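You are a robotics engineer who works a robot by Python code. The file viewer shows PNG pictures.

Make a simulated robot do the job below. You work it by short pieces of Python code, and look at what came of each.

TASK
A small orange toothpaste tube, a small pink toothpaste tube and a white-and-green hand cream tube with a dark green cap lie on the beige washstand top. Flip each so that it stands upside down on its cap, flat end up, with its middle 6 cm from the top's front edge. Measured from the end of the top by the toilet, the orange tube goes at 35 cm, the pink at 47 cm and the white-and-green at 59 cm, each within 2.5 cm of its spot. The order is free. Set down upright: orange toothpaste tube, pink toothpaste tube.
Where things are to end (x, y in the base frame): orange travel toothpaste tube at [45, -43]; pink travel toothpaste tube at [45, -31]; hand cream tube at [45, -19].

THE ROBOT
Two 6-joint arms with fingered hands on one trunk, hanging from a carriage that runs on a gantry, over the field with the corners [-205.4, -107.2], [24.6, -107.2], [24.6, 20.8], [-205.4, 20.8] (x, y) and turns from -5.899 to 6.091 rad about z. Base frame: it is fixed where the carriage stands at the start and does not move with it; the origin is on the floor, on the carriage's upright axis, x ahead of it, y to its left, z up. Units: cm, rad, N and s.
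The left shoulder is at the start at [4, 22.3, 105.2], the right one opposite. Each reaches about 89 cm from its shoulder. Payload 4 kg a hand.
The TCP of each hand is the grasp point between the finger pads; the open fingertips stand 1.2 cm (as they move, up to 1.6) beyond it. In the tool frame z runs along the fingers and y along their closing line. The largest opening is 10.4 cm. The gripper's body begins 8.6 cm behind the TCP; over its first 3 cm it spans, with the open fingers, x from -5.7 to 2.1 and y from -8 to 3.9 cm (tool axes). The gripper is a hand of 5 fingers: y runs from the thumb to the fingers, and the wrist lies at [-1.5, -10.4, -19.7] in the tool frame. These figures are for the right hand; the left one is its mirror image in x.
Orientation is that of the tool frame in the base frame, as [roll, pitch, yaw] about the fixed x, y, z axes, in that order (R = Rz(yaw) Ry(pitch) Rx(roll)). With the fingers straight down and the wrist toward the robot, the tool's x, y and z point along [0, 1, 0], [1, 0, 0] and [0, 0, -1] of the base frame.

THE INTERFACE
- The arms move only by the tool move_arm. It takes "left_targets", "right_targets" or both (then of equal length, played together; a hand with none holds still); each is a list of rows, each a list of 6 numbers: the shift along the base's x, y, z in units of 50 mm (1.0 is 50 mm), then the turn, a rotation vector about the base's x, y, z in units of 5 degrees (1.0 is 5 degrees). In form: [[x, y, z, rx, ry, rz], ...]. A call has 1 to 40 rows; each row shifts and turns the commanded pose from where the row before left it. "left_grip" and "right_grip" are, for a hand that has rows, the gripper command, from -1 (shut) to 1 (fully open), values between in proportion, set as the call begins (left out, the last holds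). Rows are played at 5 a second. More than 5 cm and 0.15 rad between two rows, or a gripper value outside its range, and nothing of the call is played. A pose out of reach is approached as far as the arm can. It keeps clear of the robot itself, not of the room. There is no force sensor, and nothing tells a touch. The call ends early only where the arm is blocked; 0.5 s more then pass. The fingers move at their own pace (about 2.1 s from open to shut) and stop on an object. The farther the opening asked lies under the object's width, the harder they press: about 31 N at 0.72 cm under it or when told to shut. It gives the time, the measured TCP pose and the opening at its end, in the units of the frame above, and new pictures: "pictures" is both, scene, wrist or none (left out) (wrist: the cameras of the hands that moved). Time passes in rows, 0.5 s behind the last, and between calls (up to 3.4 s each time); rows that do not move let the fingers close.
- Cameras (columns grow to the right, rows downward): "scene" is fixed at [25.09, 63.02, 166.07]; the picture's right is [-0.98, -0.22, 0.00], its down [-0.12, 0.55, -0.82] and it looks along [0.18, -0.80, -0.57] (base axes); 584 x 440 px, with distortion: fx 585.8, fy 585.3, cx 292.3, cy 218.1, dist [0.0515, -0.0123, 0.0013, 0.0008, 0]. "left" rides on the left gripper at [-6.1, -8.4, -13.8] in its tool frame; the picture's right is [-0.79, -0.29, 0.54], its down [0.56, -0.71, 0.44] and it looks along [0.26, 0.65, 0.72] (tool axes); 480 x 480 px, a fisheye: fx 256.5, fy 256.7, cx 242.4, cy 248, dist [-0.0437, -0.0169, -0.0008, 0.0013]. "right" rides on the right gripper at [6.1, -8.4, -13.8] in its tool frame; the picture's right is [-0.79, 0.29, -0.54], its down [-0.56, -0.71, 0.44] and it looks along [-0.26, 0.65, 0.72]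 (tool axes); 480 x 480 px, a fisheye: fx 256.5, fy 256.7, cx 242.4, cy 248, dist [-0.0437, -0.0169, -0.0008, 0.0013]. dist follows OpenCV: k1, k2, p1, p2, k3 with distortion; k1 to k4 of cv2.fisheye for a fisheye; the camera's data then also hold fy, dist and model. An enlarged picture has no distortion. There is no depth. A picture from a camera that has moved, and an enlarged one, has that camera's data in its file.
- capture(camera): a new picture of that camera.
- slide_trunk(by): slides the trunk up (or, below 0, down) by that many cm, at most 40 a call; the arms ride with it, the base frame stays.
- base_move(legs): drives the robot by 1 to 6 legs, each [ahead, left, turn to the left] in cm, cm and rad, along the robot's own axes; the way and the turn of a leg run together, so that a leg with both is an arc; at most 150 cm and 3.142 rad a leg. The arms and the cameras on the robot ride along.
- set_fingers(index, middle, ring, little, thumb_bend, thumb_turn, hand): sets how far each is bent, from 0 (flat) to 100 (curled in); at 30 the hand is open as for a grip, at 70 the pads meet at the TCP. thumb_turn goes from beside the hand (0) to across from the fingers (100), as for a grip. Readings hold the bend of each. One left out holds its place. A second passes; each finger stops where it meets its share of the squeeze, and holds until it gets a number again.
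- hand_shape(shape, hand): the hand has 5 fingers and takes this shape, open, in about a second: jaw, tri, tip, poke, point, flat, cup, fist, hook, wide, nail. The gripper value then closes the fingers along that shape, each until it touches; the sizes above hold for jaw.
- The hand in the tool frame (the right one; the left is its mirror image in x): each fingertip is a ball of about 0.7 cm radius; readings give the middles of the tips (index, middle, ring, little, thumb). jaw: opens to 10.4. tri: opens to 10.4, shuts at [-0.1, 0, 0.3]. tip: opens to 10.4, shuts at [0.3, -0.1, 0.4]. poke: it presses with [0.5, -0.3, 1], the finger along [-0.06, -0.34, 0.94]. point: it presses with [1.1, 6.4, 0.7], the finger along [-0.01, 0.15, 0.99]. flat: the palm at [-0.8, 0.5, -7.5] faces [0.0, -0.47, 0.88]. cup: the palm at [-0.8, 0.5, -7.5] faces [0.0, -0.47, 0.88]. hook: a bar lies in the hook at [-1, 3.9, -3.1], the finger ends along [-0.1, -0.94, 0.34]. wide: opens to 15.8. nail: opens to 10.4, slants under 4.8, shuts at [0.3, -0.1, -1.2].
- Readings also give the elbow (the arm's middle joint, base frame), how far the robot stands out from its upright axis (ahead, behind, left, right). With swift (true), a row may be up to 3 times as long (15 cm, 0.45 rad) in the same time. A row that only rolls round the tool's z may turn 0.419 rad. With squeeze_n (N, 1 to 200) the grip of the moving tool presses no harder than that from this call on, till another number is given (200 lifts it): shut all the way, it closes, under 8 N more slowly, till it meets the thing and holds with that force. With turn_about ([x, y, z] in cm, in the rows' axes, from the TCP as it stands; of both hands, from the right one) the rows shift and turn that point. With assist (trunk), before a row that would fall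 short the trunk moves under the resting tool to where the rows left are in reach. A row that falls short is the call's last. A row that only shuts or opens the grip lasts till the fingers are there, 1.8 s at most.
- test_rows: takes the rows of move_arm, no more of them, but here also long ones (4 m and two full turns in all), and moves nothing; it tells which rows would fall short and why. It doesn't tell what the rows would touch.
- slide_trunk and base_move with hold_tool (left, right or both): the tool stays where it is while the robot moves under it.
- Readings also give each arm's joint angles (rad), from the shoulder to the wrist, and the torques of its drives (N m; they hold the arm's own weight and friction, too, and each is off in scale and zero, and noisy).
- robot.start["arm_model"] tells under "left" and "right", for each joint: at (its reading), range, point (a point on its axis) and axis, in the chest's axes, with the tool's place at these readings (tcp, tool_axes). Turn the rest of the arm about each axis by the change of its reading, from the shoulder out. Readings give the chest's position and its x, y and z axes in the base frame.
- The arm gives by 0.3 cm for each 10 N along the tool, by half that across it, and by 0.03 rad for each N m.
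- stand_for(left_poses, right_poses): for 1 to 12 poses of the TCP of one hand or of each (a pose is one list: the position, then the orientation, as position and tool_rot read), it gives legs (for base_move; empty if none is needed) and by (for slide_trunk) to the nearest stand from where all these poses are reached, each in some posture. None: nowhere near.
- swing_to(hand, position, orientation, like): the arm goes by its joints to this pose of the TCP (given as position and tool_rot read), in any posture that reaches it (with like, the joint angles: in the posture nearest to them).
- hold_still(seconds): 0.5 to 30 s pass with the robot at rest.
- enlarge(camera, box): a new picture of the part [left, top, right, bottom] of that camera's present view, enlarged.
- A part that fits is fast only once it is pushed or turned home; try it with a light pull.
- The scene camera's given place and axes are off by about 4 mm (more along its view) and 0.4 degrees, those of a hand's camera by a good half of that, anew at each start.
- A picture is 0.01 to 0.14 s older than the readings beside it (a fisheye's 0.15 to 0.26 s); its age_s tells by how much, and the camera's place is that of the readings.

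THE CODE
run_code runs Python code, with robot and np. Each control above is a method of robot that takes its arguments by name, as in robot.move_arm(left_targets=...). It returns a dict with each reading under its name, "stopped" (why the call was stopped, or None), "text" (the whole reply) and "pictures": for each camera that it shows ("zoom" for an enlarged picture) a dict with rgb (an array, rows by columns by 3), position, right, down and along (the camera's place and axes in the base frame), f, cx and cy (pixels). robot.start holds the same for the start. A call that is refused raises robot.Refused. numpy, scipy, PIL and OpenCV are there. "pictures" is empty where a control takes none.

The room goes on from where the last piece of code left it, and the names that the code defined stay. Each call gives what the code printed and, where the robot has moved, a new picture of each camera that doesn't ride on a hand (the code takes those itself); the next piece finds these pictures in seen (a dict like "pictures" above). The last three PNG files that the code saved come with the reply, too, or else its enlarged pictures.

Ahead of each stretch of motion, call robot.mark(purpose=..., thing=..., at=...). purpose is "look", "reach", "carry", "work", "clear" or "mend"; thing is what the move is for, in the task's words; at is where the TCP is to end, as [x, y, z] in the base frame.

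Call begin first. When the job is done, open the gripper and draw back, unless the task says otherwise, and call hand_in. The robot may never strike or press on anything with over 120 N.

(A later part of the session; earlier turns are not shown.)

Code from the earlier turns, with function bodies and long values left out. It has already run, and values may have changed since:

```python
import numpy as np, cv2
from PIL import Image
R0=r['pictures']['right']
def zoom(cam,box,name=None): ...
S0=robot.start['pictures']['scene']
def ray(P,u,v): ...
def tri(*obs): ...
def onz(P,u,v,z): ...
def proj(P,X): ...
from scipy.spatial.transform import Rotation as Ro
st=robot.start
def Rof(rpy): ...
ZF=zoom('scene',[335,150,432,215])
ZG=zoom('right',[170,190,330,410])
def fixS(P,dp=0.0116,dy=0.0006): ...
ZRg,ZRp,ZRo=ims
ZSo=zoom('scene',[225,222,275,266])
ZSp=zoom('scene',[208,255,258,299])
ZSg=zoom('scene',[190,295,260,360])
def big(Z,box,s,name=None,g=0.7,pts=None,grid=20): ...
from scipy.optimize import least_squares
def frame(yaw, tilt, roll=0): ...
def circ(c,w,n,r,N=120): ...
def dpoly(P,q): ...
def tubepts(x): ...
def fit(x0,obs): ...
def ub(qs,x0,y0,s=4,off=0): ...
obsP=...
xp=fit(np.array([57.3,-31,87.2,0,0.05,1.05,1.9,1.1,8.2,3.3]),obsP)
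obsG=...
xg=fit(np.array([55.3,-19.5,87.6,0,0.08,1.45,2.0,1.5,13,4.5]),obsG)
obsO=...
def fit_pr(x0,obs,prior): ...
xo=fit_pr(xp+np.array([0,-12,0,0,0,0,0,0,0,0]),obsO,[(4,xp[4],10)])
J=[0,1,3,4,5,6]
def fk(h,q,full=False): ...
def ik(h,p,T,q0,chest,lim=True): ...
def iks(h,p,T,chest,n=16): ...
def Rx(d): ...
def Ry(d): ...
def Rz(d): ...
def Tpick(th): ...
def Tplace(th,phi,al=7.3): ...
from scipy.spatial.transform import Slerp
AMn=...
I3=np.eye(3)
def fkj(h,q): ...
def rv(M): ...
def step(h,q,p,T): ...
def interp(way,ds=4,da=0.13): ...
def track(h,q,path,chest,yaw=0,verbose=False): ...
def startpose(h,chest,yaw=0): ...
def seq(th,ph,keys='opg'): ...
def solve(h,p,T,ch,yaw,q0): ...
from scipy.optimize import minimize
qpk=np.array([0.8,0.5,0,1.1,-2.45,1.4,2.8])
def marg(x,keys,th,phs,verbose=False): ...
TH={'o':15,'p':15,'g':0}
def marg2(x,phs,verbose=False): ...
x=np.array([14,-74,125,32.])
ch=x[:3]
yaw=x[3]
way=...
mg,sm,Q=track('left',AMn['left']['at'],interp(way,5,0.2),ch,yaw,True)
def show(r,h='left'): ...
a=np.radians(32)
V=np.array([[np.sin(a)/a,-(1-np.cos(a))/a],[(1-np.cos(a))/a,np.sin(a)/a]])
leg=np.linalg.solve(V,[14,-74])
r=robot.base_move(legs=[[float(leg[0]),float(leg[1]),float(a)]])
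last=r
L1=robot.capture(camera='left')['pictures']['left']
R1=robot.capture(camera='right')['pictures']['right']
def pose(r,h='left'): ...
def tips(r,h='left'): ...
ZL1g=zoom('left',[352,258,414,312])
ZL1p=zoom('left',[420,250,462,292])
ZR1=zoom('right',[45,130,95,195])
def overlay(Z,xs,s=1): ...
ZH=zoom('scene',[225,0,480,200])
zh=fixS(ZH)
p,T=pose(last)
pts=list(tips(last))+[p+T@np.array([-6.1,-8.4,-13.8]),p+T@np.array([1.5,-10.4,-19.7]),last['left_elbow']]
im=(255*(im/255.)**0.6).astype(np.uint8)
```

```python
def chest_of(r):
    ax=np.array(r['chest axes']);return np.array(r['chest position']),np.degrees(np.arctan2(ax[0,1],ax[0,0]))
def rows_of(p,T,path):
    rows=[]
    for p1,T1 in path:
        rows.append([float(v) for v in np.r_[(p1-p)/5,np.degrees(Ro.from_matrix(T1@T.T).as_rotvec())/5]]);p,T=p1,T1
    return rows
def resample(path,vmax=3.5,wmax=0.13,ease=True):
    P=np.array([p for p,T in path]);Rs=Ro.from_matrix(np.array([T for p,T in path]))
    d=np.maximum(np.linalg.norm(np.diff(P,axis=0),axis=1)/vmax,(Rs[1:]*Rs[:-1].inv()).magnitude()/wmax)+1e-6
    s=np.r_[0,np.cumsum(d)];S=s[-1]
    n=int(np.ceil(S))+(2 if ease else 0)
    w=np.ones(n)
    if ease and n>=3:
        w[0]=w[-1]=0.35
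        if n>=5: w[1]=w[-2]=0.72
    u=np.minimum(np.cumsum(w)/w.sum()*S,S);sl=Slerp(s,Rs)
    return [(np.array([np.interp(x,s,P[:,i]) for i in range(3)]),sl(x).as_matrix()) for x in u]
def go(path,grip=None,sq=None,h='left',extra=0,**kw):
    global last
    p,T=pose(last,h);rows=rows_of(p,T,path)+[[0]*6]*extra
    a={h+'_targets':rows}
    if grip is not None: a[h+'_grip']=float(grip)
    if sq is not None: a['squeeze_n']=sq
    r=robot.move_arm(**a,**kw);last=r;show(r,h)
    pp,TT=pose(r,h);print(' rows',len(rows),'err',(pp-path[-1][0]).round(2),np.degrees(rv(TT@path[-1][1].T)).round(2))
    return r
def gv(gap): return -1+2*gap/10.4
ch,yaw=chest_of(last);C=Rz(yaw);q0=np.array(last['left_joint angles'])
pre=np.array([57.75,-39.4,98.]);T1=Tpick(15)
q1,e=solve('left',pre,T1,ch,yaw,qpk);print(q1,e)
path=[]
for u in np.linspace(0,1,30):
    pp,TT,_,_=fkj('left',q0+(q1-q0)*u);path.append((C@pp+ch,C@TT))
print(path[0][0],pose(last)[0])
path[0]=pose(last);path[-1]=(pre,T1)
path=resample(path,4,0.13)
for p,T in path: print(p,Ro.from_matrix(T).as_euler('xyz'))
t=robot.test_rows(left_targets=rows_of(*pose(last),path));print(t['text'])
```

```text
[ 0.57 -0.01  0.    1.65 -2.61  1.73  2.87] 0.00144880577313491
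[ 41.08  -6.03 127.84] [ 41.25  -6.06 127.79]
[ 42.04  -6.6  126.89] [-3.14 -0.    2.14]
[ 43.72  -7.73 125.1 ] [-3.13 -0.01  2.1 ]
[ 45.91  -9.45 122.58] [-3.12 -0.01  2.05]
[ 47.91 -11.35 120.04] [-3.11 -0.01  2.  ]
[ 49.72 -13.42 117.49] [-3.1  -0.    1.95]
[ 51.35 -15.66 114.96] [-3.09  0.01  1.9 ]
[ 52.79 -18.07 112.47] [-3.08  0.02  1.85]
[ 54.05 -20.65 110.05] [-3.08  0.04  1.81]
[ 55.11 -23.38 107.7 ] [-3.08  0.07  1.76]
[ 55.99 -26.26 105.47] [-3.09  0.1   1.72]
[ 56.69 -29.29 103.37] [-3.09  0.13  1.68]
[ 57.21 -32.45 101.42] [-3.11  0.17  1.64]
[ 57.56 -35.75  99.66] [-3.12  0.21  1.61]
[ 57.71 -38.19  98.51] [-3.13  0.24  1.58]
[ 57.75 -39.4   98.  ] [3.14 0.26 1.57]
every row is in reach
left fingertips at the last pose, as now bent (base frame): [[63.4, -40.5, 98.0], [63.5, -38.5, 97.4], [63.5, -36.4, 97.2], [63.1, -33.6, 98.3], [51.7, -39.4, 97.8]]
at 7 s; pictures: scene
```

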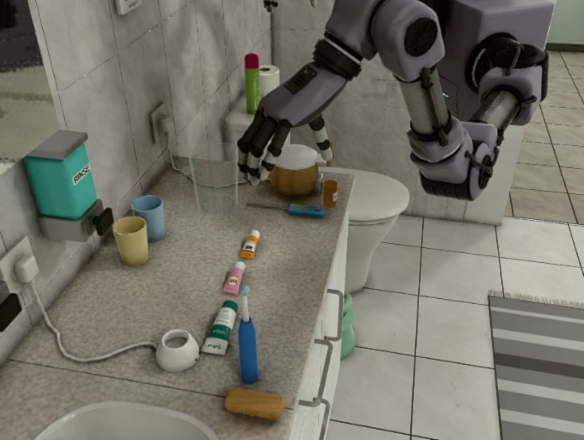

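```python
robot.mark(purpose='reach',thing='orange toothpaste tube',at=[57.7,-39.6,88.1])
r=robot.hand_shape(shape='tri',hand='left');last=r;show(r)
r=go(path,grip=gv(5.6),pictures='wrist')
L2=robot.capture(camera='left')['pictures']['left'];rL2=r
Image.fromarray(overlay(L2,[xo,xp,xg],2)).save('a.png')
print(proj(L2,[xo[:3],xp[:3]]))
```

```text
t 8.2 stopped None pos [41.27, -6.09, 127.79] rot [-3.142, -0.001, 2.154] gap 10.41 
 q [1.326, 0.641, 0.0, 1.269, -2.606, 1.998, 2.944] tq [14.17, 1.76, 0.53, 5.22, 0.48, -0.75, 0.23] 
 tips [[-1.11, 5.81, 0.32], [0.95, 5.93, 0.4], [2.62, -0.66, -5.28], [4.19, -0.97, -5.63], [-0.02, -5.88, 0.24]] [30.0, 30.0, 94.0, 92.0, 30.0, 98.0] chest [15.12, -74.18, 125.17] [14.96, -74.51, 0.583]
t 11.7 stopped None pos [57.39, -39.56, 97.71] rot [3.139, 0.26, 1.571] gap 5.51 
 q [0.557, -0.005, 0.0, 1.667, -2.611, 1.728, 2.868] tq [13.72, -0.85, 0.25, 7.63, 0.91, -0.58, 0.22] 
 tips [[-0.88, 3.52, 0.42], [0.97, 3.51, 0.31], [2.58, -0.7, -5.52], [4.18, -0.86, -6.23], [-0.05, -3.63, 0.34]] [48.0, 49.0, 95.0, 96.0, 50.0, 100.0] chest [15.11, -74.18, 125.17] [14.96, -74.51, 0.583]
 rows 15 err [-0.36 -0.16 -0.29] [ 0.1  -0.14  0.05]
[[306.44 326.93]
 [202.21 368.72]]
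at 12 s; pictures: scene, a.png
```

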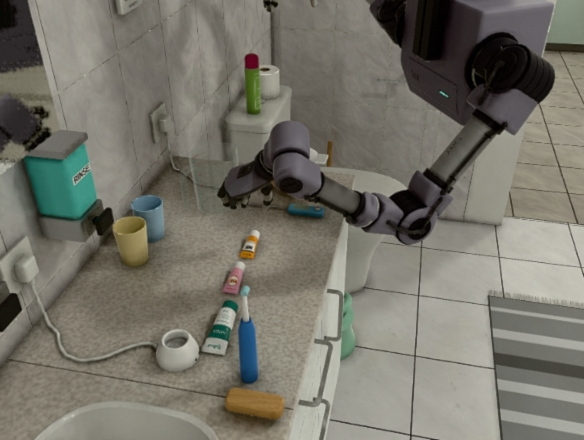

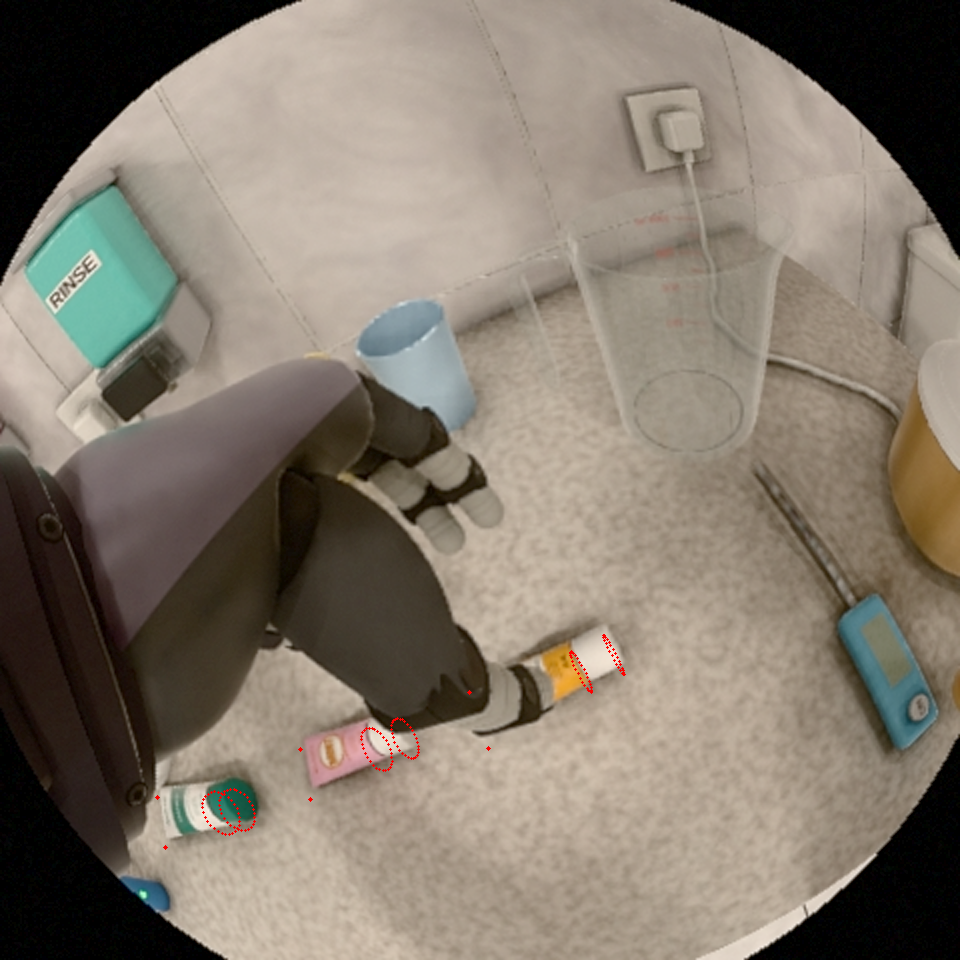

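```python
r=robot.capture(camera='left');print(r.keys());print(r['text'])
L2=r['pictures']['left']
ZL2o=zoom('left',[262,300,322,360]);ZL2p=zoom('left',[145,345,205,405]);ZL2g=zoom('left',[72,375,132,435]);ZL2f=zoom('left',[195,220,265,290])
Image.fromarray(np.hstack([big(Z,[0,0,480,480],1,grid=50) for Z in (ZL2o,ZL2p,ZL2g)])).save('a.png')
Image.fromarray(np.hstack([big(ZL2f,[0,0,480,480],1,grid=50,pts=proj(ZL2f,tips(last)[:2])),big(ZL1g,[0,0,480,480],1,grid=50),big(ZL1p,[0,0,480,480],1,grid=50)])).save('b.png')
big(ZR1,[100,90,380,420],3,'c.png');
print(proj(ZL2f,tips(last)[:2]))
```

```text
dict_keys(['stopped', 'text', 'taken', 'pictures'])
taken
[[346.22 265.25]
 [212.07 351.64]]
at 12 s; pictures: a.png, b.png, c.png
```

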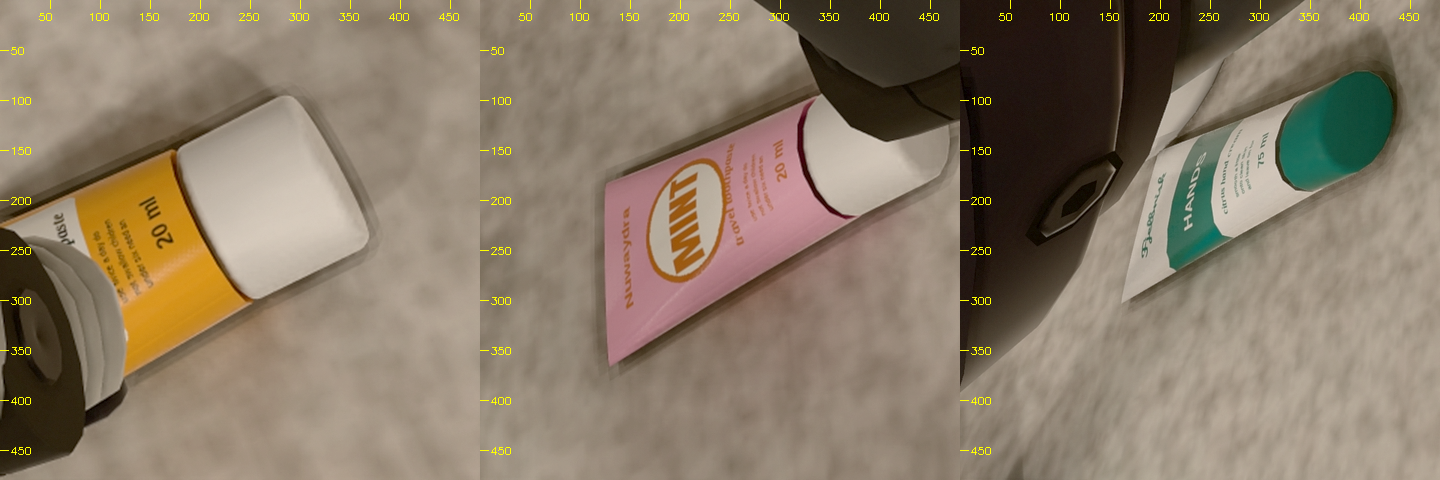

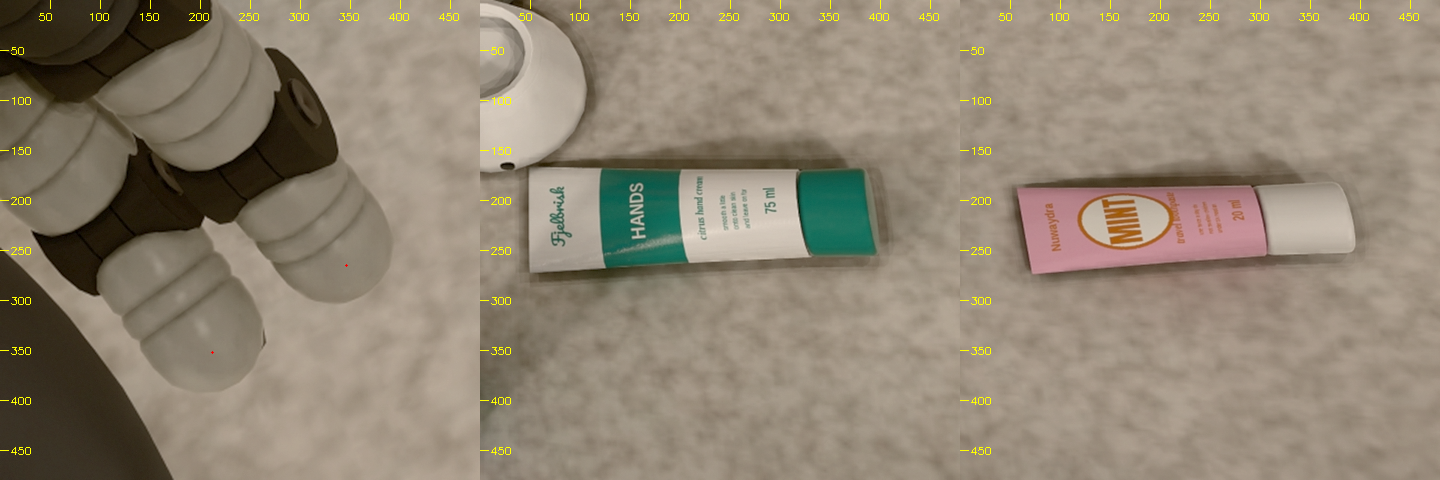

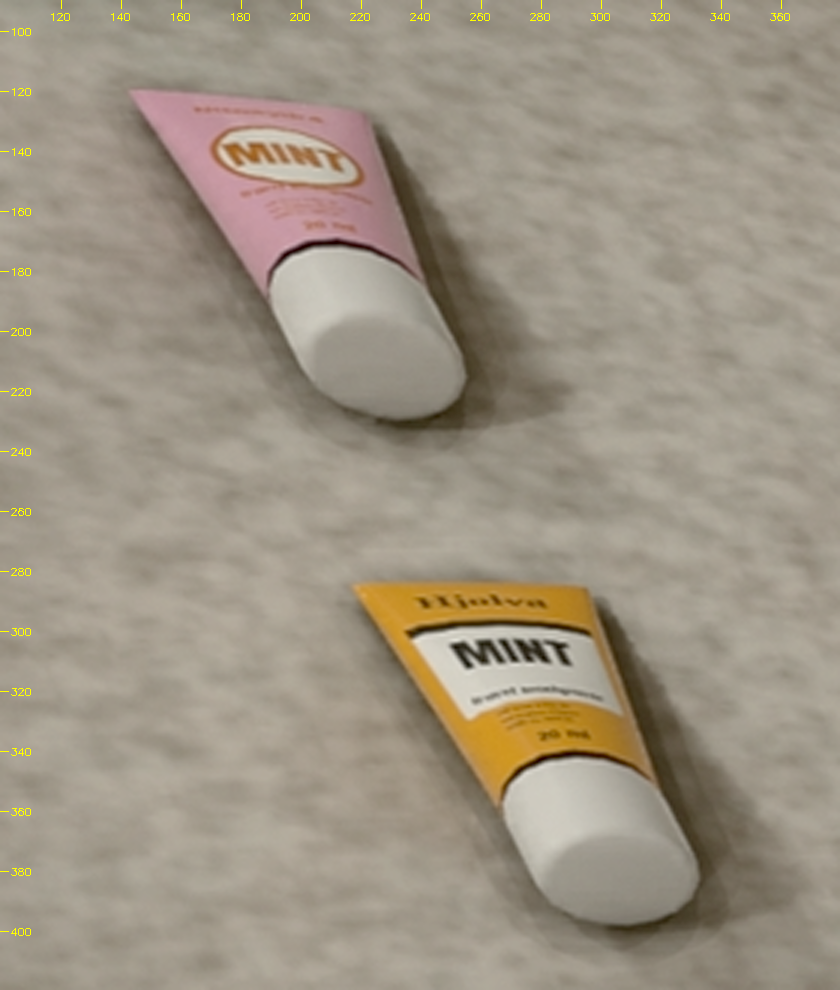

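```python
def cam(P,d):
    Q=dict(P);M=np.stack([P['right'],P['down'],P['along']],1)
    Q['position']=np.array(P['position'])+M@d[:3]
    Q['right'],Q['down'],Q['along']=(M@Ro.from_rotvec(d[3:6]).as_matrix()).T
    return Q
def tag(obs,c,t,raw=None): return [(c,t,(raw if (raw is not None and Z is not ZRp and Z is not ZRg and Z is not ZRo) else Z),k,qs) for Z,k,qs in obs]
OB=[]
for t,obs,raw in(('p',obsP,ZSp),('g',obsG,ZSg),('o',obsO,ZSo)):
    for Z,k,qs in obs:
        isR=any(Z is z for z in(ZRp,ZRg,ZRo));OB.append(('R' if isR else 'S',t,Z if isR else raw,k,qs))
u3=lambda qs:ub(qs,100,90,3)
OB+=[('R','p',ZR1,'cm',u3([(129,90)])),('R','p',ZR1,'cp',u3([(371,111)])),('R','o',ZR1,'cm',u3([(354,584)])),('R','o',ZR1,'cp',u3([(591,587)])),
('R','p',ZR1,'end',u3([(308,380),(345,408),(400,420),(445,408),(466,375),(430,328),(370,312),(320,330)])),('R','p',ZR1,'sh',u3([(268,280),(295,249),(340,240),(390,254),(420,280)])),
('R','o',ZR1,'end',u3([(540,895),(575,917),(625,926),(675,910),(699,878),(670,843),(615,832),(560,852)])),('R','o',ZR1,'sh',u3([(502,800),(525,766),(580,752),(630,762),(655,782)])),
('L','g',ZL1g,'cp',[(49,167)]),('L','g',ZL1g,'cm',[(50,272)]),('L','g',ZL1g,'end',[(385,169),(393,210),(396,253)]),('L','g',ZL1g,'sh',[(318,170),(319,215),(327,256)]),
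('L','p',ZL1p,'cp',[(57,187)]),('L','p',ZL1p,'cm',[(72,274)]),('L','p',ZL1p,'end',[(382,182),(393,215),(394,251)]),('L','p',ZL1p,'sh',[(292,186),(304,220),(307,255)]),
('L','p',ZL2p,'cp',[(126,183)]),('L','p',ZL2p,'cm',[(130,365)]),('L','p',ZL2p,'sh',[(332,99),(318,125),(320,165),(342,205),(372,218)]),('L','p',ZL2p,'end',[(469,140),(463,168)]),
('L','g',ZL2g,'cm',[(162,303)]),('L','g',ZL2g,'sh',[(335,103),(317,135),(320,170),(348,191)]),('L','g',ZL2g,'end',[(405,70),(428,82),(434,110),(420,150),(395,171)]),
('L','o',ZL2o,'sh',[(174,149),(181,195),(212,260),(250,301)]),('L','o',ZL2o,'end',[(293,96),(322,135),(352,185),(369,240)])]
FT=[('S',ZF,np.array(st['right_position'])+Rof(st['right_tool_rot'])@np.array(st['right_fingertips'][4]),(953/2,597/2),0.15),
('S',ZF,np.array(st['right_position'])+Rof(st['right_tool_rot'])@np.array(st['right_fingertips'][0]),(209/2,562/2),0.15),
('L',ZL2f,tips(rL2)[0],(334,245),0.15),('L',ZL2f,tips(rL2)[1],(205,330),0.15)]
def unpack(x): return dict(o=x[:10],p=x[10:20],g=x[20:30]),dict(S=x[30:36],R=x[36:42],L=x[42:48])
def bres(x):
    X,Dc=unpack(x);TP={k:tubepts(X[k]) for k in X};o=[]
    for c,t,Z,k,qs in OB:
        Zc=cam(Z,Dc[c]);sc=np.linalg.norm(X[t][:3]-Z['position'])/Z['f']/0.05
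        P=proj(Zc,TP[t][k])
        for q in qs:
            q=np.array(q,float)
            if k in('cp','cm'): o+=list((P[0]-q)*sc)
            else: o.append(dpoly(P,q)*sc*0.7)
    for c,Z,p,q,sg_ in FT:
        o+=list((proj(cam(Z,Dc[c]),p)[0]-q)*np.linalg.norm(p-Z['position'])/Z['f']/sg_)
    o+=list(Dc['S']/np.array([.4,.4,.7,.007,.007,.007]))
    for c in'RL': o+=list(Dc[c]/np.array([.2,.2,.3,.004,.004,.004]))
    return np.array(o)
x0=np.r_[xo,xp,xg,[0,0,0,0.0116,0,0],np.zeros(12)]
s=least_squares(bres,x0,x_scale=np.r_[np.tile([1,1,1,.1,.1,1,1,1,1,1],3),np.tile([1,1,1,.01,.01,.01],3)],loss='soft_l1')
X,Dc=unpack(s.x);cov=np.linalg.inv(s.jac.T@s.jac)
np.set_printoptions(precision=3)
for k in X:
    x=X[k];print(k,x,'tilt',np.degrees(x[4]).round(1),'shoulder low',(x[2]-x[6]*np.sin(x[4])-x[7]*np.cos(x[4])).round(2),'crimp z',(x[2]-x[8]*np.sin(x[4])).round(2))
print(Dc,np.sqrt(np.mean(s.fun**2)),np.sqrt(np.diag(cov))[:10])
```

```text
o [ 57.653 -43.016  87.567  -0.003   0.154   1.131   1.961   1.218   7.96    3.479] tilt 8.8 shoulder low 86.06 crimp z 86.34
p [ 57.676 -31.027  87.598  -0.001   0.159   1.136   1.982   1.212   8.004   3.501] tilt 9.1 shoulder low 86.09 crimp z 86.33
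g [ 55.713 -17.96   87.927   0.006   0.13    1.548   1.921   1.633  11.429   4.582] tilt 7.5 shoulder low 86.06 crimp z 86.44
{'S': array([-0.151, -0.061, -0.561,  0.011, -0.   ,  0.005]), 'R': array([ 0.127,  0.008, -0.093, -0.004,  0.001, -0.004]), 'L': array([ 0.191,  0.173, -0.365, -0.002, -0.006, -0.002])} 0.6255824008278891 [0.11  0.085 0.149 0.004 0.006 0.023 0.039 0.025 0.044 0.041]
at 12 s; pictures: none, as the robot has not moved
```

```python
p,T=pose(rL2);print(L2['position'],p+T@np.array([-6.1,-8.4,-13.8]), rL2['pictures']['left']['position'])
def ortho(P,xs,ys,z):
    Xg,Yg=np.meshgrid(xs,ys);q=proj(P,np.c_[Xg.ravel(),Yg.ravel(),np.full(Xg.size,z)]).reshape(len(ys),len(xs),2).astype(np.float32)
    g=cv2.remap(cv2.cvtColor(P['rgb'],cv2.COLOR_RGB2GRAY).astype(np.float32),q[...,0],q[...,1],cv2.INTER_CUBIC)
    return cv2.GaussianBlur(g,(0,0),1.5)-cv2.GaussianBlur(g,(0,0),8)
def zscan(A,B,xs,ys):
    zs_=np.arange(85,87.2,0.05);c=[np.corrcoef(ortho(A,xs,ys,z).ravel(),ortho(B,xs,ys,z).ravel())[0,1] for z in zs_];i=int(np.argmax(c));return round(zs_[i],2),round(c[i],2)
xs=np.arange(43,53,0.1);ys=np.arange(-36,-20,0.1)
l1,l2,r0,r1,sc0=cam(L1,Dc['L']),cam(L2,Dc['L']),cam(R0,Dc['R']),cam(R1,Dc['R']),cam(S0,Dc['S'])
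print(zscan(l2,r0,xs,ys),zscan(l1,l2,xs,ys),zscan(l2,sc0,xs,ys),zscan(r0,sc0,xs,ys),zscan(l1,r0,xs,ys))
print('edge',onz(l2,800/2,905/2,86.05),onz(l2,860/2,857/2,86.05),'corner',onz(cam(ZG,Dc['R']),898/2,778/2,86.05))
```

```text
[ 49.15 -41.88 112.56] [ 48.955 -41.915 112.593] [ 49.15 -41.88 112.56]
(np.float64(86.05), np.float64(0.3)) (np.float64(86.15), np.float64(0.32)) (np.float64(86.15), np.float64(0.3)) (np.float64(86.25), np.float64(0.86)) (np.float64(86.1), np.float64(0.81))
edge [ 38.81 -46.49  86.05] [ 39.26 -50.37  86.05] corner [ 38.82 -78.16  86.05]
at 12 s; pictures: none, as the robot has not moved
```

```python
def line(p1,T1=None,**k):
    p,T=pose(last);return resample([(p,T),(np.array(p1,float),T if T1 is None else T1)],**k)
Tg=Tpick(15)
robot.mark(purpose='reach',thing='orange toothpaste tube',at=[57.68,-39.7,87.55])
r=go(line([57.68,-39.7,89.3],Tg,vmax=3),extra=1)
L3=robot.capture(camera='left')['pictures']['left'];rL3=r
ZL3=zoom('left',[190,215,330,355]);ZS3=zoom('scene',[215,210,285,270])
def ov(Z,c,xs,s=2,r=None):
    Zc=cam(Z,Dc[c]);im=overlay(Zc,xs,s)
    if r is not None:
        for q in proj(Zc,tips(r)[[0,1,4]]): cv2.circle(im,(int((q[0]+.5)*s),int((q[1]+.5)*s)),3,(0,255,0),-1)
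    return im
Image.fromarray(ov(ZL3,'L',[X['o']],2,r)).save('a.png');Image.fromarray(ov(ZS3,'S',[X['o']],2,r)).save('b.png')
print(tips(r))
```

```text
t 13.1 stopped None pos [57.9, -39.52, 89.54] rot [-3.136, 0.263, 1.57] gap 5.51 
 q [0.449, -0.01, 0.0, 1.545, -2.623, 1.539, 2.754] tq [12.43, -1.1, 0.24, 8.29, 0.94, -0.44, 0.05] 
 tips [[-0.88, 3.52, 0.42], [0.97, 3.51, 0.31], [2.58, -0.7, -5.52], [4.18, -0.86, -6.23], [-0.05, -3.63, 0.34]] [48.0, 49.0, 95.0, 96.0, 50.0, 100.0] chest [15.11, -74.18, 125.17] [14.96, -74.51, 0.583]
 rows 6 err [0.22 0.18 0.24] [-0.07  0.31 -0.13]
[[ 61.417 -40.487  89.344]
 [ 61.409 -38.672  88.97 ]
 [ 57.234 -35.592  94.203]
 [ 57.079 -33.862  94.474]
 [ 54.268 -39.649  89.244]]
at 13 s; pictures: scene, a.png, b.png
```

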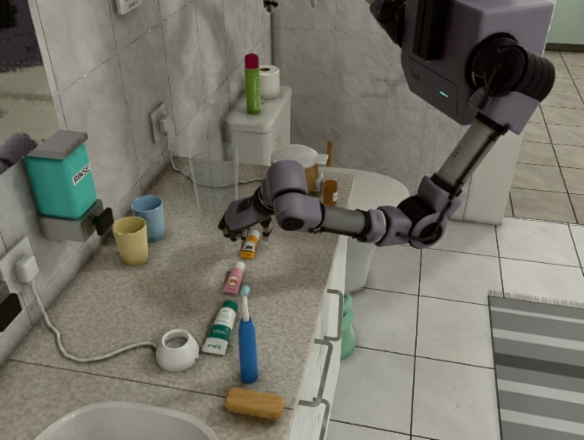

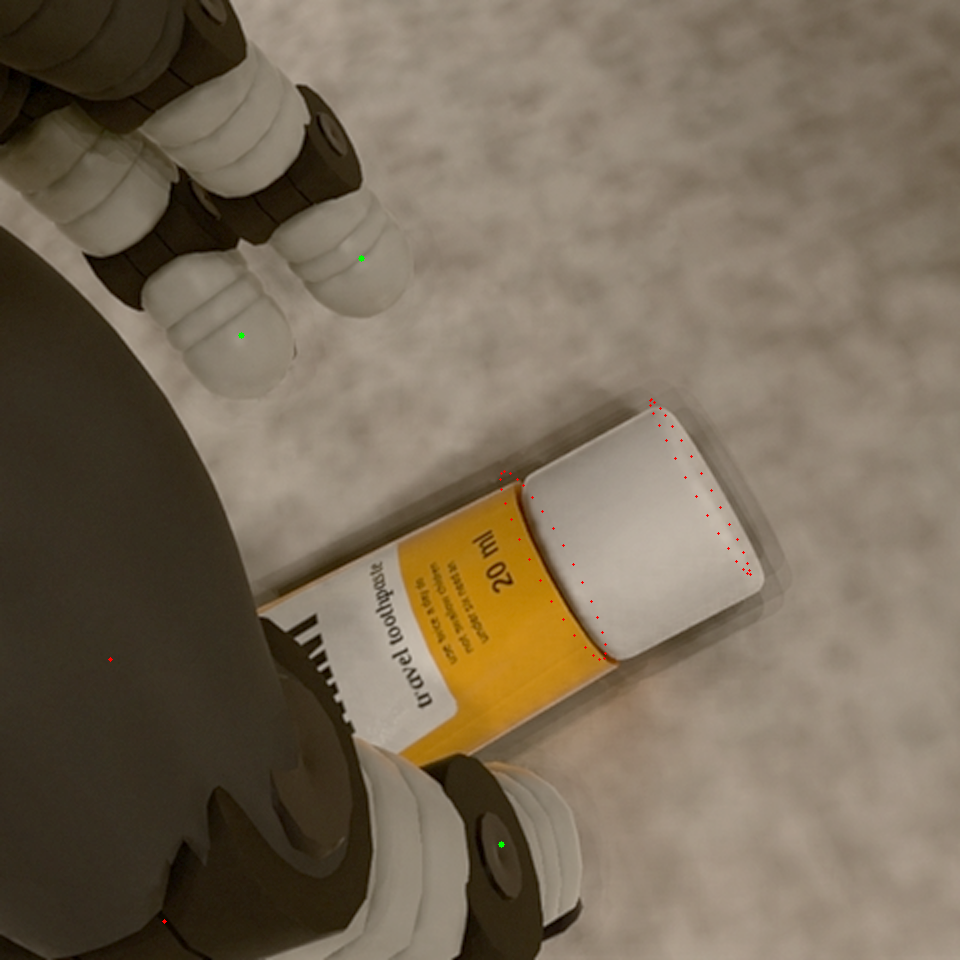

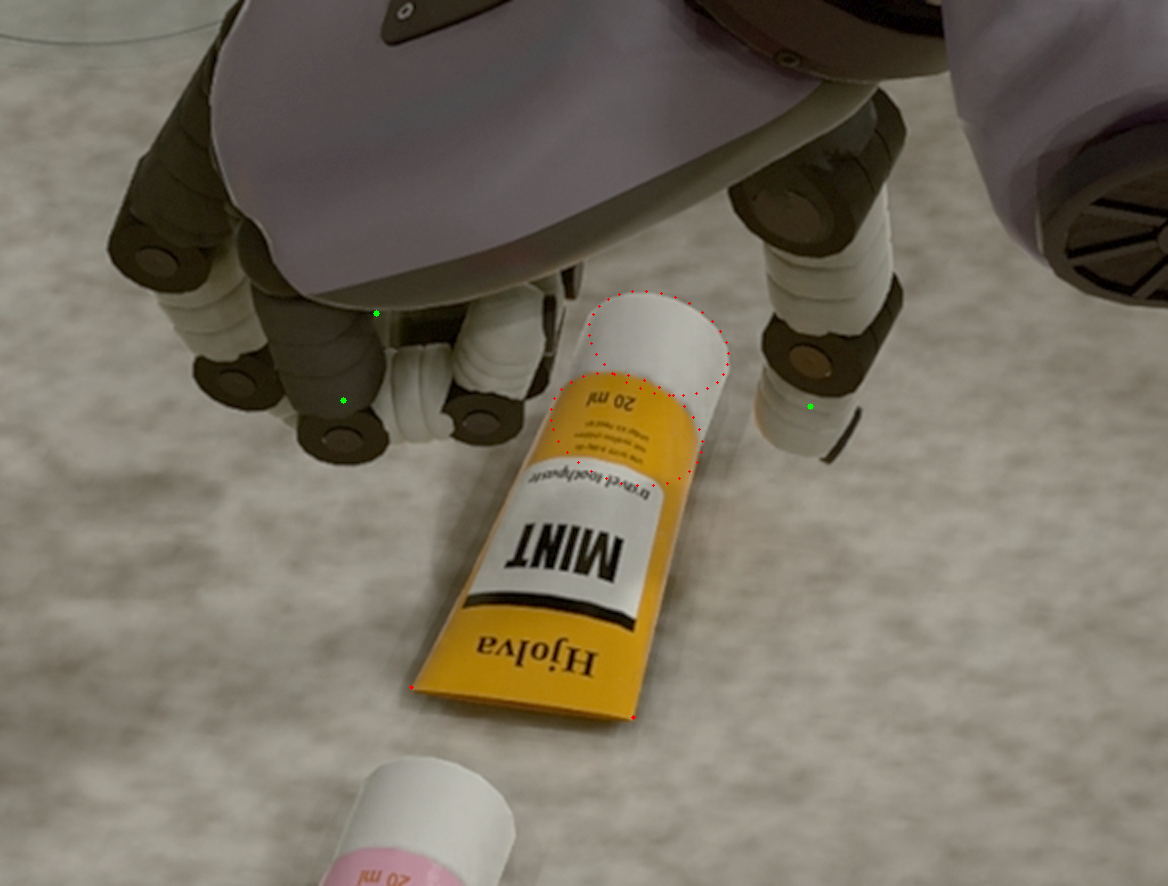

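```python
CMD=(np.array([58.04,-39.54,89.59]),Tg@np.eye(3))
CMD=(CMD[0],Tg@pose(rL2)[1].T@Tpick(15))
def go(path,grip=None,sq=None,h='left',extra=0,**kw):
    global last,CMD
    rows=rows_of(*CMD,path)+[[0]*6]*extra
    a={h+'_targets':rows}
    if grip is not None: a[h+'_grip']=float(grip)
    if sq is not None: a['squeeze_n']=sq
    r=robot.move_arm(**a,**kw);last=r;show(r,h);CMD=path[-1]
    pp,TT=pose(r,h);print(' rows',len(rows),'err',(pp-path[-1][0]).round(2),np.degrees(rv(TT@path[-1][1].T)).round(2))
    return r
def line(p1,T1=None,**k):
    return resample([CMD,(np.array(p1,float),CMD[1] if T1 is None else T1)],**k)
r=go(line([57.7,-39.72,87.55],Tg,vmax=2))
if r['stopped'] is None and abs(r['left_position'][2]-87.55)<0.25:
    r=go([CMD],grip=-1,sq=8)
    ZL4=zoom('left',[190,215,330,355]);ZS4=zoom('scene',[215,210,285,270])
    Image.fromarray(ov(ZL4,'L',[X['o']],2,r)).save('a.png');Image.fromarray(ov(ZS4,'S',[X['o']],2,r)).save('b.png')
print(tips(r))
```

```text
t 14.2 stopped None pos [57.55, -39.65, 87.69] rot [-3.136, 0.263, 1.57] gap 5.51 
 q [0.417, -0.009, 0.0, 1.527, -2.621, 1.497, 2.728] tq [11.46, -1.2, -0.42, 8.59, 0.92, -0.6, 0.15] 
 tips [[-0.88, 3.52, 0.42], [0.97, 3.51, 0.31], [2.58, -0.7, -5.52], [4.18, -0.86, -6.23], [-0.05, -3.63, 0.34]] [48.0, 49.0, 95.0, 96.0, 50.0, 100.0] chest [15.11, -74.17, 125.17] [14.95, -74.51, 0.583]
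 rows 4 err [-0.15  0.07  0.14] [-0.07  0.31 -0.13]
t 16.3 stopped None pos [57.55, -39.66, 87.7] rot [-3.136, 0.263, 1.572] gap 2.07 
 q [0.417, -0.009, 0.0, 1.527, -2.621, 1.497, 2.73] tq [11.86, -0.63, 0.36, 8.24, 0.96, -0.41, 0.09] 
 tips [[-0.67, 1.36, 0.4], [1.02, 1.67, 0.22], [2.56, -0.73, -5.97], [4.17, -0.85, -6.5], [-0.01, -2.12, 0.34]] [64.0, 63.0, 98.0, 98.0, 59.0, 100.0] chest [15.12, -74.18, 125.17] [14.95, -74.51, 0.583]
 rows 1 err [-0.15  0.06  0.15] [-0.07  0.31 -0.01]
[[ 58.909 -40.411  87.481]
 [ 59.218 -38.733  87.213]
 [ 56.849 -35.636  92.803]
 [ 56.729 -33.943  92.897]
 [ 55.428 -39.758  87.386]]
at 16 s; pictures: scene, a.png, b.png
```

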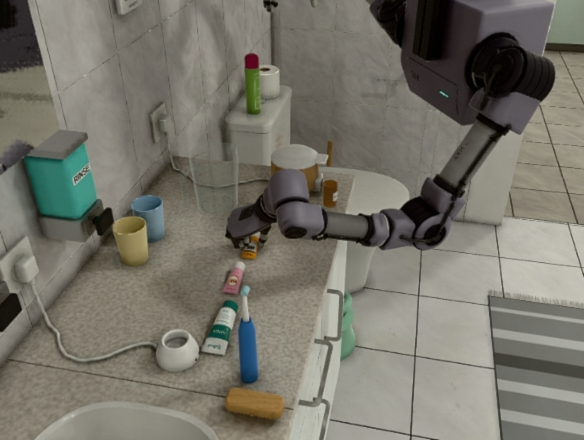

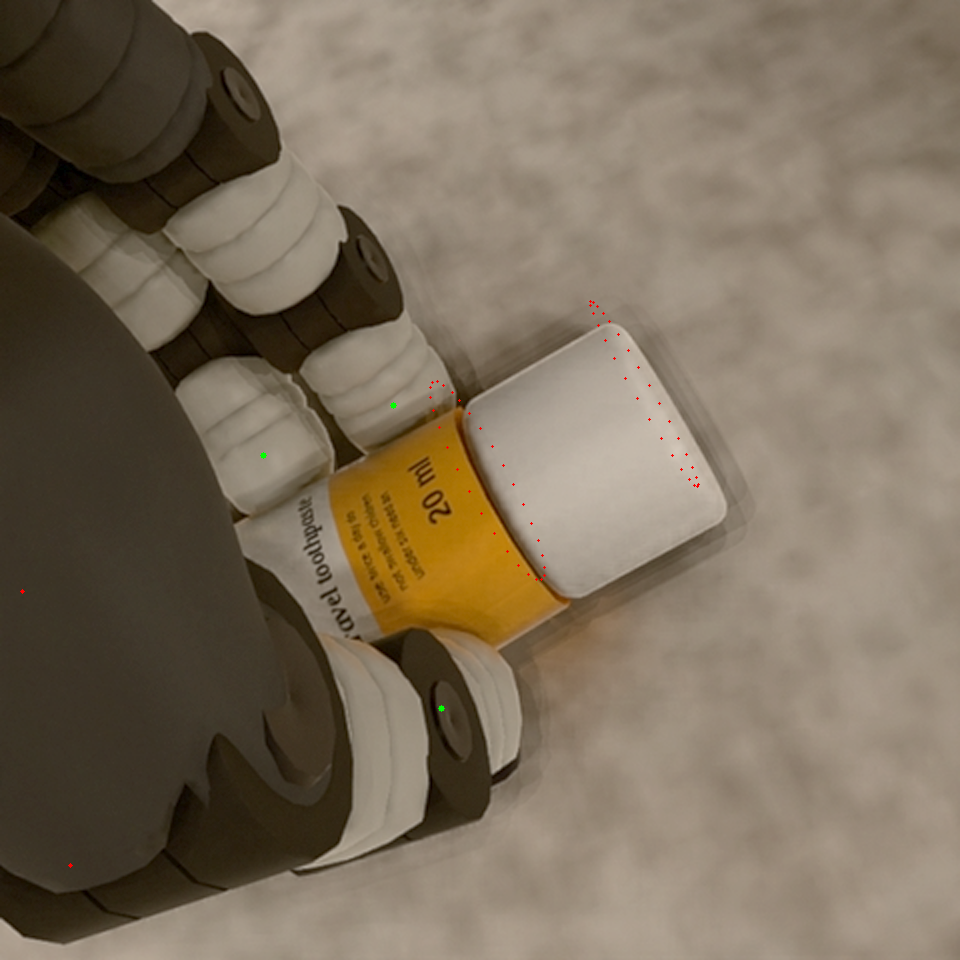

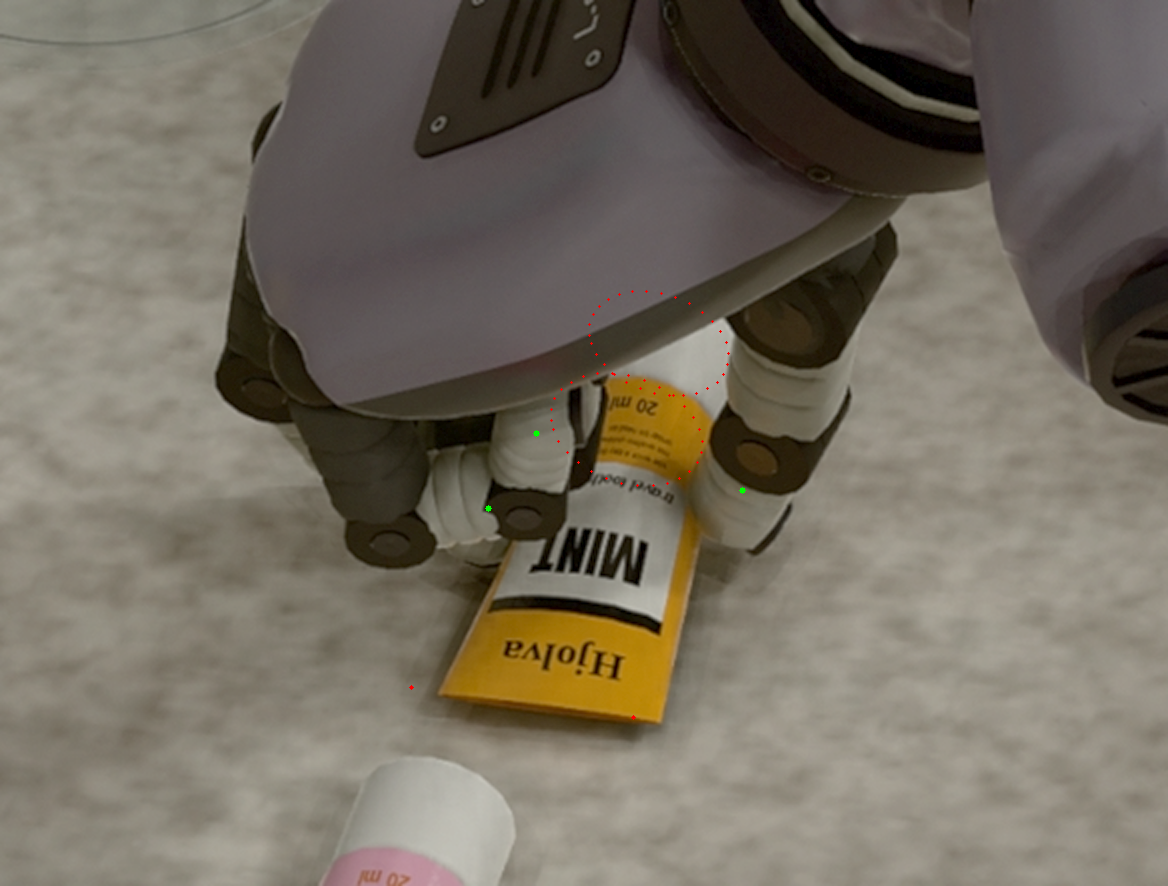

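```python
def axes(q):
    m=AMn['left'];R=I3;t=np.zeros(3);P=[];A=[]
    for i in J:
        p=m['P'][i];P.append(R@p+t);A.append(R@m['A'][i]);d=q[i]-m['at'][i]
        Ri=I3+np.sin(d)*m['K'][i]+(1-np.cos(d))*m['K2'][i];t=t+R@(p-Ri@p);R=R@Ri
    return np.array(P)@C.T+ch,np.array(A)@C.T
P_,A_=axes(AMn['left']['at']);zh=cam(ZH,Dc['S'])
for d in range(-10,11,2): print(d,proj(zh,P_[4]+A_[4]*d)*2)
print('j5 axis offset along j6',(P_[3]-P_[4])@A_[4], P_,A_)
```

```text
-10 [[472.505 -75.669]]
-8 [[509.061 -54.216]]
-6 [[546.87  -32.028]]
-4 [[585.997  -9.066]]
-2 [[626.514  14.712]]
0 [[668.495  39.348]]
2 [[712.021  64.892]]
4 [[757.18   91.393]]
6 [[804.064 118.908]]
8 [[852.775 147.494]]
10 [[903.421 177.216]]
j5 axis offset along j6 6.2592752006362815 [[ 10.028 -59.233 125.17 ]
 [  6.133 -53.344 125.17 ]
 [ 17.706 -21.013 121.4  ]
 [ 21.293 -14.456 128.54 ]
 [ 31.55  -10.548 147.51 ]
 [ 34.311  -8.722 143.12 ]] [[ 0.552 -0.834  0.   ]
 [ 0.203  0.134  0.97 ]
 [ 0.926 -0.348 -0.145]
 [-0.288 -0.404 -0.868]
 [-0.671  0.732 -0.118]
 [-0.502 -0.332  0.799]]
at 16 s; pictures: none, as the robot has not moved
```

```python
def spheres(p,T,q):
    P_,A_=axes(q);S=[]
    loc=[('cam',(-6.1,-8.4,-13.8),3.2),('camb',(-3.5,-7.5,-13.8),2.5),('idxk',(-1.2,2.6,-7.5),1.25),('idx',(-1.1,3.6,-3.5),1.1),('lit',(4.6,2.3,-7.5),1.3),('lit2',(4.6,2.8,-4),1.1),
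         ('palm',(1.7,-1.5,-10.5),4.0),('flange',(1.5,-5.5,-13.2),4.2),('thb',(-0.4,-4.8,-7.5),2.0),('th',(0,-4,-3),1.2)]
    for n,c,r in loc: S.append((n,p+T@np.array(c),r))
    S+=[('j7',P_[4]-A_[5]*4,4.3),('wr',P_[4],4.6),('wrb',P_[4]+A_[5]*1.5,4.2),('j6a',P_[4]+A_[4]*4,4.8),('j6b',P_[4]+A_[4]*7.5,4.8)]
    w=P_[4]+A_[4]*6.26
    for d in(5,10,15,20,25): S.append(('fa%d'%d,w+A_[3]*d,4.2))
    S.append(('elb',P_[2],7.5))
    return S
OBS={'brush':((47.7,-3.1),86,100,1.6),'brushtop':((47.7,-3.3),100,106.2,1.0),'charger':((61.5,-3.5),86,90.5,4.2),'pill':((42.3,-61),86,93,2)}
def clear(path,q,obs=OBS,verbose=False):
    worst={}
    for p,T in path:
        q,e,s=step('left',q,C.T@(p-ch),C.T@T)
        rg=AMn['left']['rg'][J];m=min((q[J]-rg[:,0]).min(),(rg[:,1]-q[J]).min())
        if m<worst.get('joint',(9,))[0]: worst['joint']=(round(m,2),q[J].round(2))
        for n,c,r in spheres(p,T,q):
            d=np.hypot(max(0,38.8-c[0]),max(0,c[2]-86.1))-r
            if d<worst.get('top:'+n,(2.5,))[0]: worst['top:'+n]=(round(d,1),p.round(1))
            for on,(xy,z0,z1,rr) in obs.items():
                d=np.hypot(max(0,np.hypot(*(c[:2]-xy))-rr),max(0,c[2]-z1))-r
                if d<worst.get(on,(6,))[0]: worst[on]=(round(d,1),n,p.round(1))
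    for k,v in worst.items(): print('  ',k,v)
    return q
def sm(u): u=np.clip(u,0,1);return u*u*(3-2*u)
def carry(p0,T0,p1,T1,top,u0=0.12,u1=0.95,n=60):
    w=Ro.from_matrix(T1@T0.T).as_rotvec();out=[]
    for u in np.linspace(0,1,n):
        k=sm((u-u0)/(u1-u0));p=p0+(p1-p0)*k
        zb=p0[2]+(top-p0[2])*np.sin(np.pi/2*min(u/0.35,1)) if u<0.65 else top+(p1[2]-top)*sm((u-0.65)/0.35)
        out.append((np.array([p[0],p[1],zb]),Ro.from_rotvec(w*k).as_matrix()@T0))
    return out
Tp=Tplace(15,-10,8.9)
path=resample(carry(CMD[0],CMD[1],np.array([45.2,-43.3,93.]),Tp,95.5),3,0.13)
q=clear(path,np.array(last['left_joint angles']))
clear([(np.array([45.2,-43.3,89.3]),Tp)],q)
print(len(path));print(robot.test_rows(left_targets=rows_of(*CMD,path))['text'])
```

```text
joint (np.float64(0.23), array([ 0.47, -0.01,  1.64, -2.62,  1.62,  2.77]))
   joint (np.float64(0.61), array([-0.09,  0.23,  1.59, -1.42,  1.4 ,  0.02]))
   top:idxk (np.float64(1.9), array([ 45.2, -43.3,  89.3]))
   top:idx (np.float64(1.4), array([ 45.2, -43.3,  89.3]))
   top:thb (np.float64(1.6), array([ 45.2, -43.3,  89.3]))
   top:th (np.float64(2.3), array([ 45.2, -43.3,  89.3]))
22
every row is in reach
left fingertips at the last pose, as now bent (base frame): [[45.1, -44.8, 92.2], [45.2, -45.0, 93.9], [39.5, -41.7, 96.2], [39.3, -41.4, 97.9], [45.7, -41.3, 93.0]]
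at 16 s; pictures: scene
```

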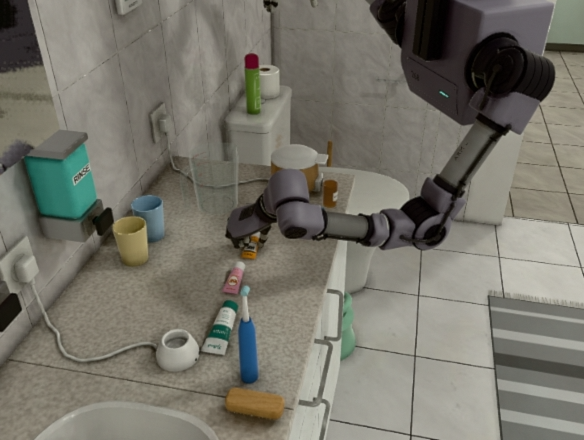

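```python
rG=last
robot.mark(purpose='carry',thing='orange toothpaste tube',at=[44.5,-43.25,89.4])
path=resample(carry(CMD[0],CMD[1],np.array([44.5,-43.25,93.]),Tp,95.5),3,0.13)
r=go(path,extra=1)
L5=robot.capture(camera='left')['pictures']['left'];r5=r
def held(xt,rg,r,shift=(0,0,0)):
    p0,T0=pose(rg);p1,T1=pose(r);w,n,a=frame(xt[3],xt[4]);M=T1@T0.T
    return p1+M@(xt[:3]+shift-p0),M@np.stack([w,n,a],1)
def tp2(c,F,x):
    w,n,a=F.T;rc,lc,rr,L,W=x[5:10]
    return dict(end=circ(c,w,n,rc),sh=circ(c+a*lc,w,n,rr),cp=c+a*L+w*W/2,cm=c+a*L-w*W/2)
def ov2(Z,c,TP,s=2):
    Zc=cam(Z,Dc[c]);im=np.ascontiguousarray((255*(cv2.resize(Z['rgb'],None,fx=s,fy=s,interpolation=cv2.INTER_CUBIC)/255.)**0.7).astype(np.uint8))
    for k in TP:
        for q in proj(Zc,TP[k])[::4]:
            if np.abs(q).max()<3000: cv2.circle(im,(int((q[0]+.5)*s),int((q[1]+.5)*s)),1 if k in('end','sh') else 3,(255,0,0),-1)
    return im
c,F=held(X['o'],rG,r,(-0.38,0,0));print(c,F[:,2])
u=proj(S0,c+[0,0,4])[0]
ZS5=zoom('scene',[int(u[0]-35),int(u[1]-30),int(u[0]+45),int(u[1]+32)]);ZL5=zoom('left',[190,215,330,355])
Image.fromarray(ov2(ZL5,'L',tp2(c,F,X['o']))).save('a.png');Image.fromarray(ov2(ZS5,'S',tp2(c,F,X['o']))).save('b.png')
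```

```text
t 21.3 stopped None pos [44.28, -43.12, 92.94] rot [3.141, -1.463, -0.17] gap 2.01 
 q [-0.098, 0.279, 0.0, 1.717, -1.389, 1.368, 0.127] tq [6.0, 2.07, 0.5, 8.49, 0.95, -0.16, 0.19] 
 tips [[-0.67, 1.36, 0.4], [0.98, 1.6, 0.32], [2.66, -0.44, -6.61], [4.37, -0.7, -7.08], [-0.01, -2.12, 0.34]] [64.0, 63.0, 100.0, 100.0, 59.0, 100.0] chest [15.12, -74.18, 125.17] [14.96, -74.51, 0.583]
 rows 23 err [-0.22  0.13 -0.06] [0.01 0.08 0.23]
[ 44.969 -42.959  89.645] [-0.001 -0.003  1.   ]
at 21 s; pictures: scene, a.png, b.png
```

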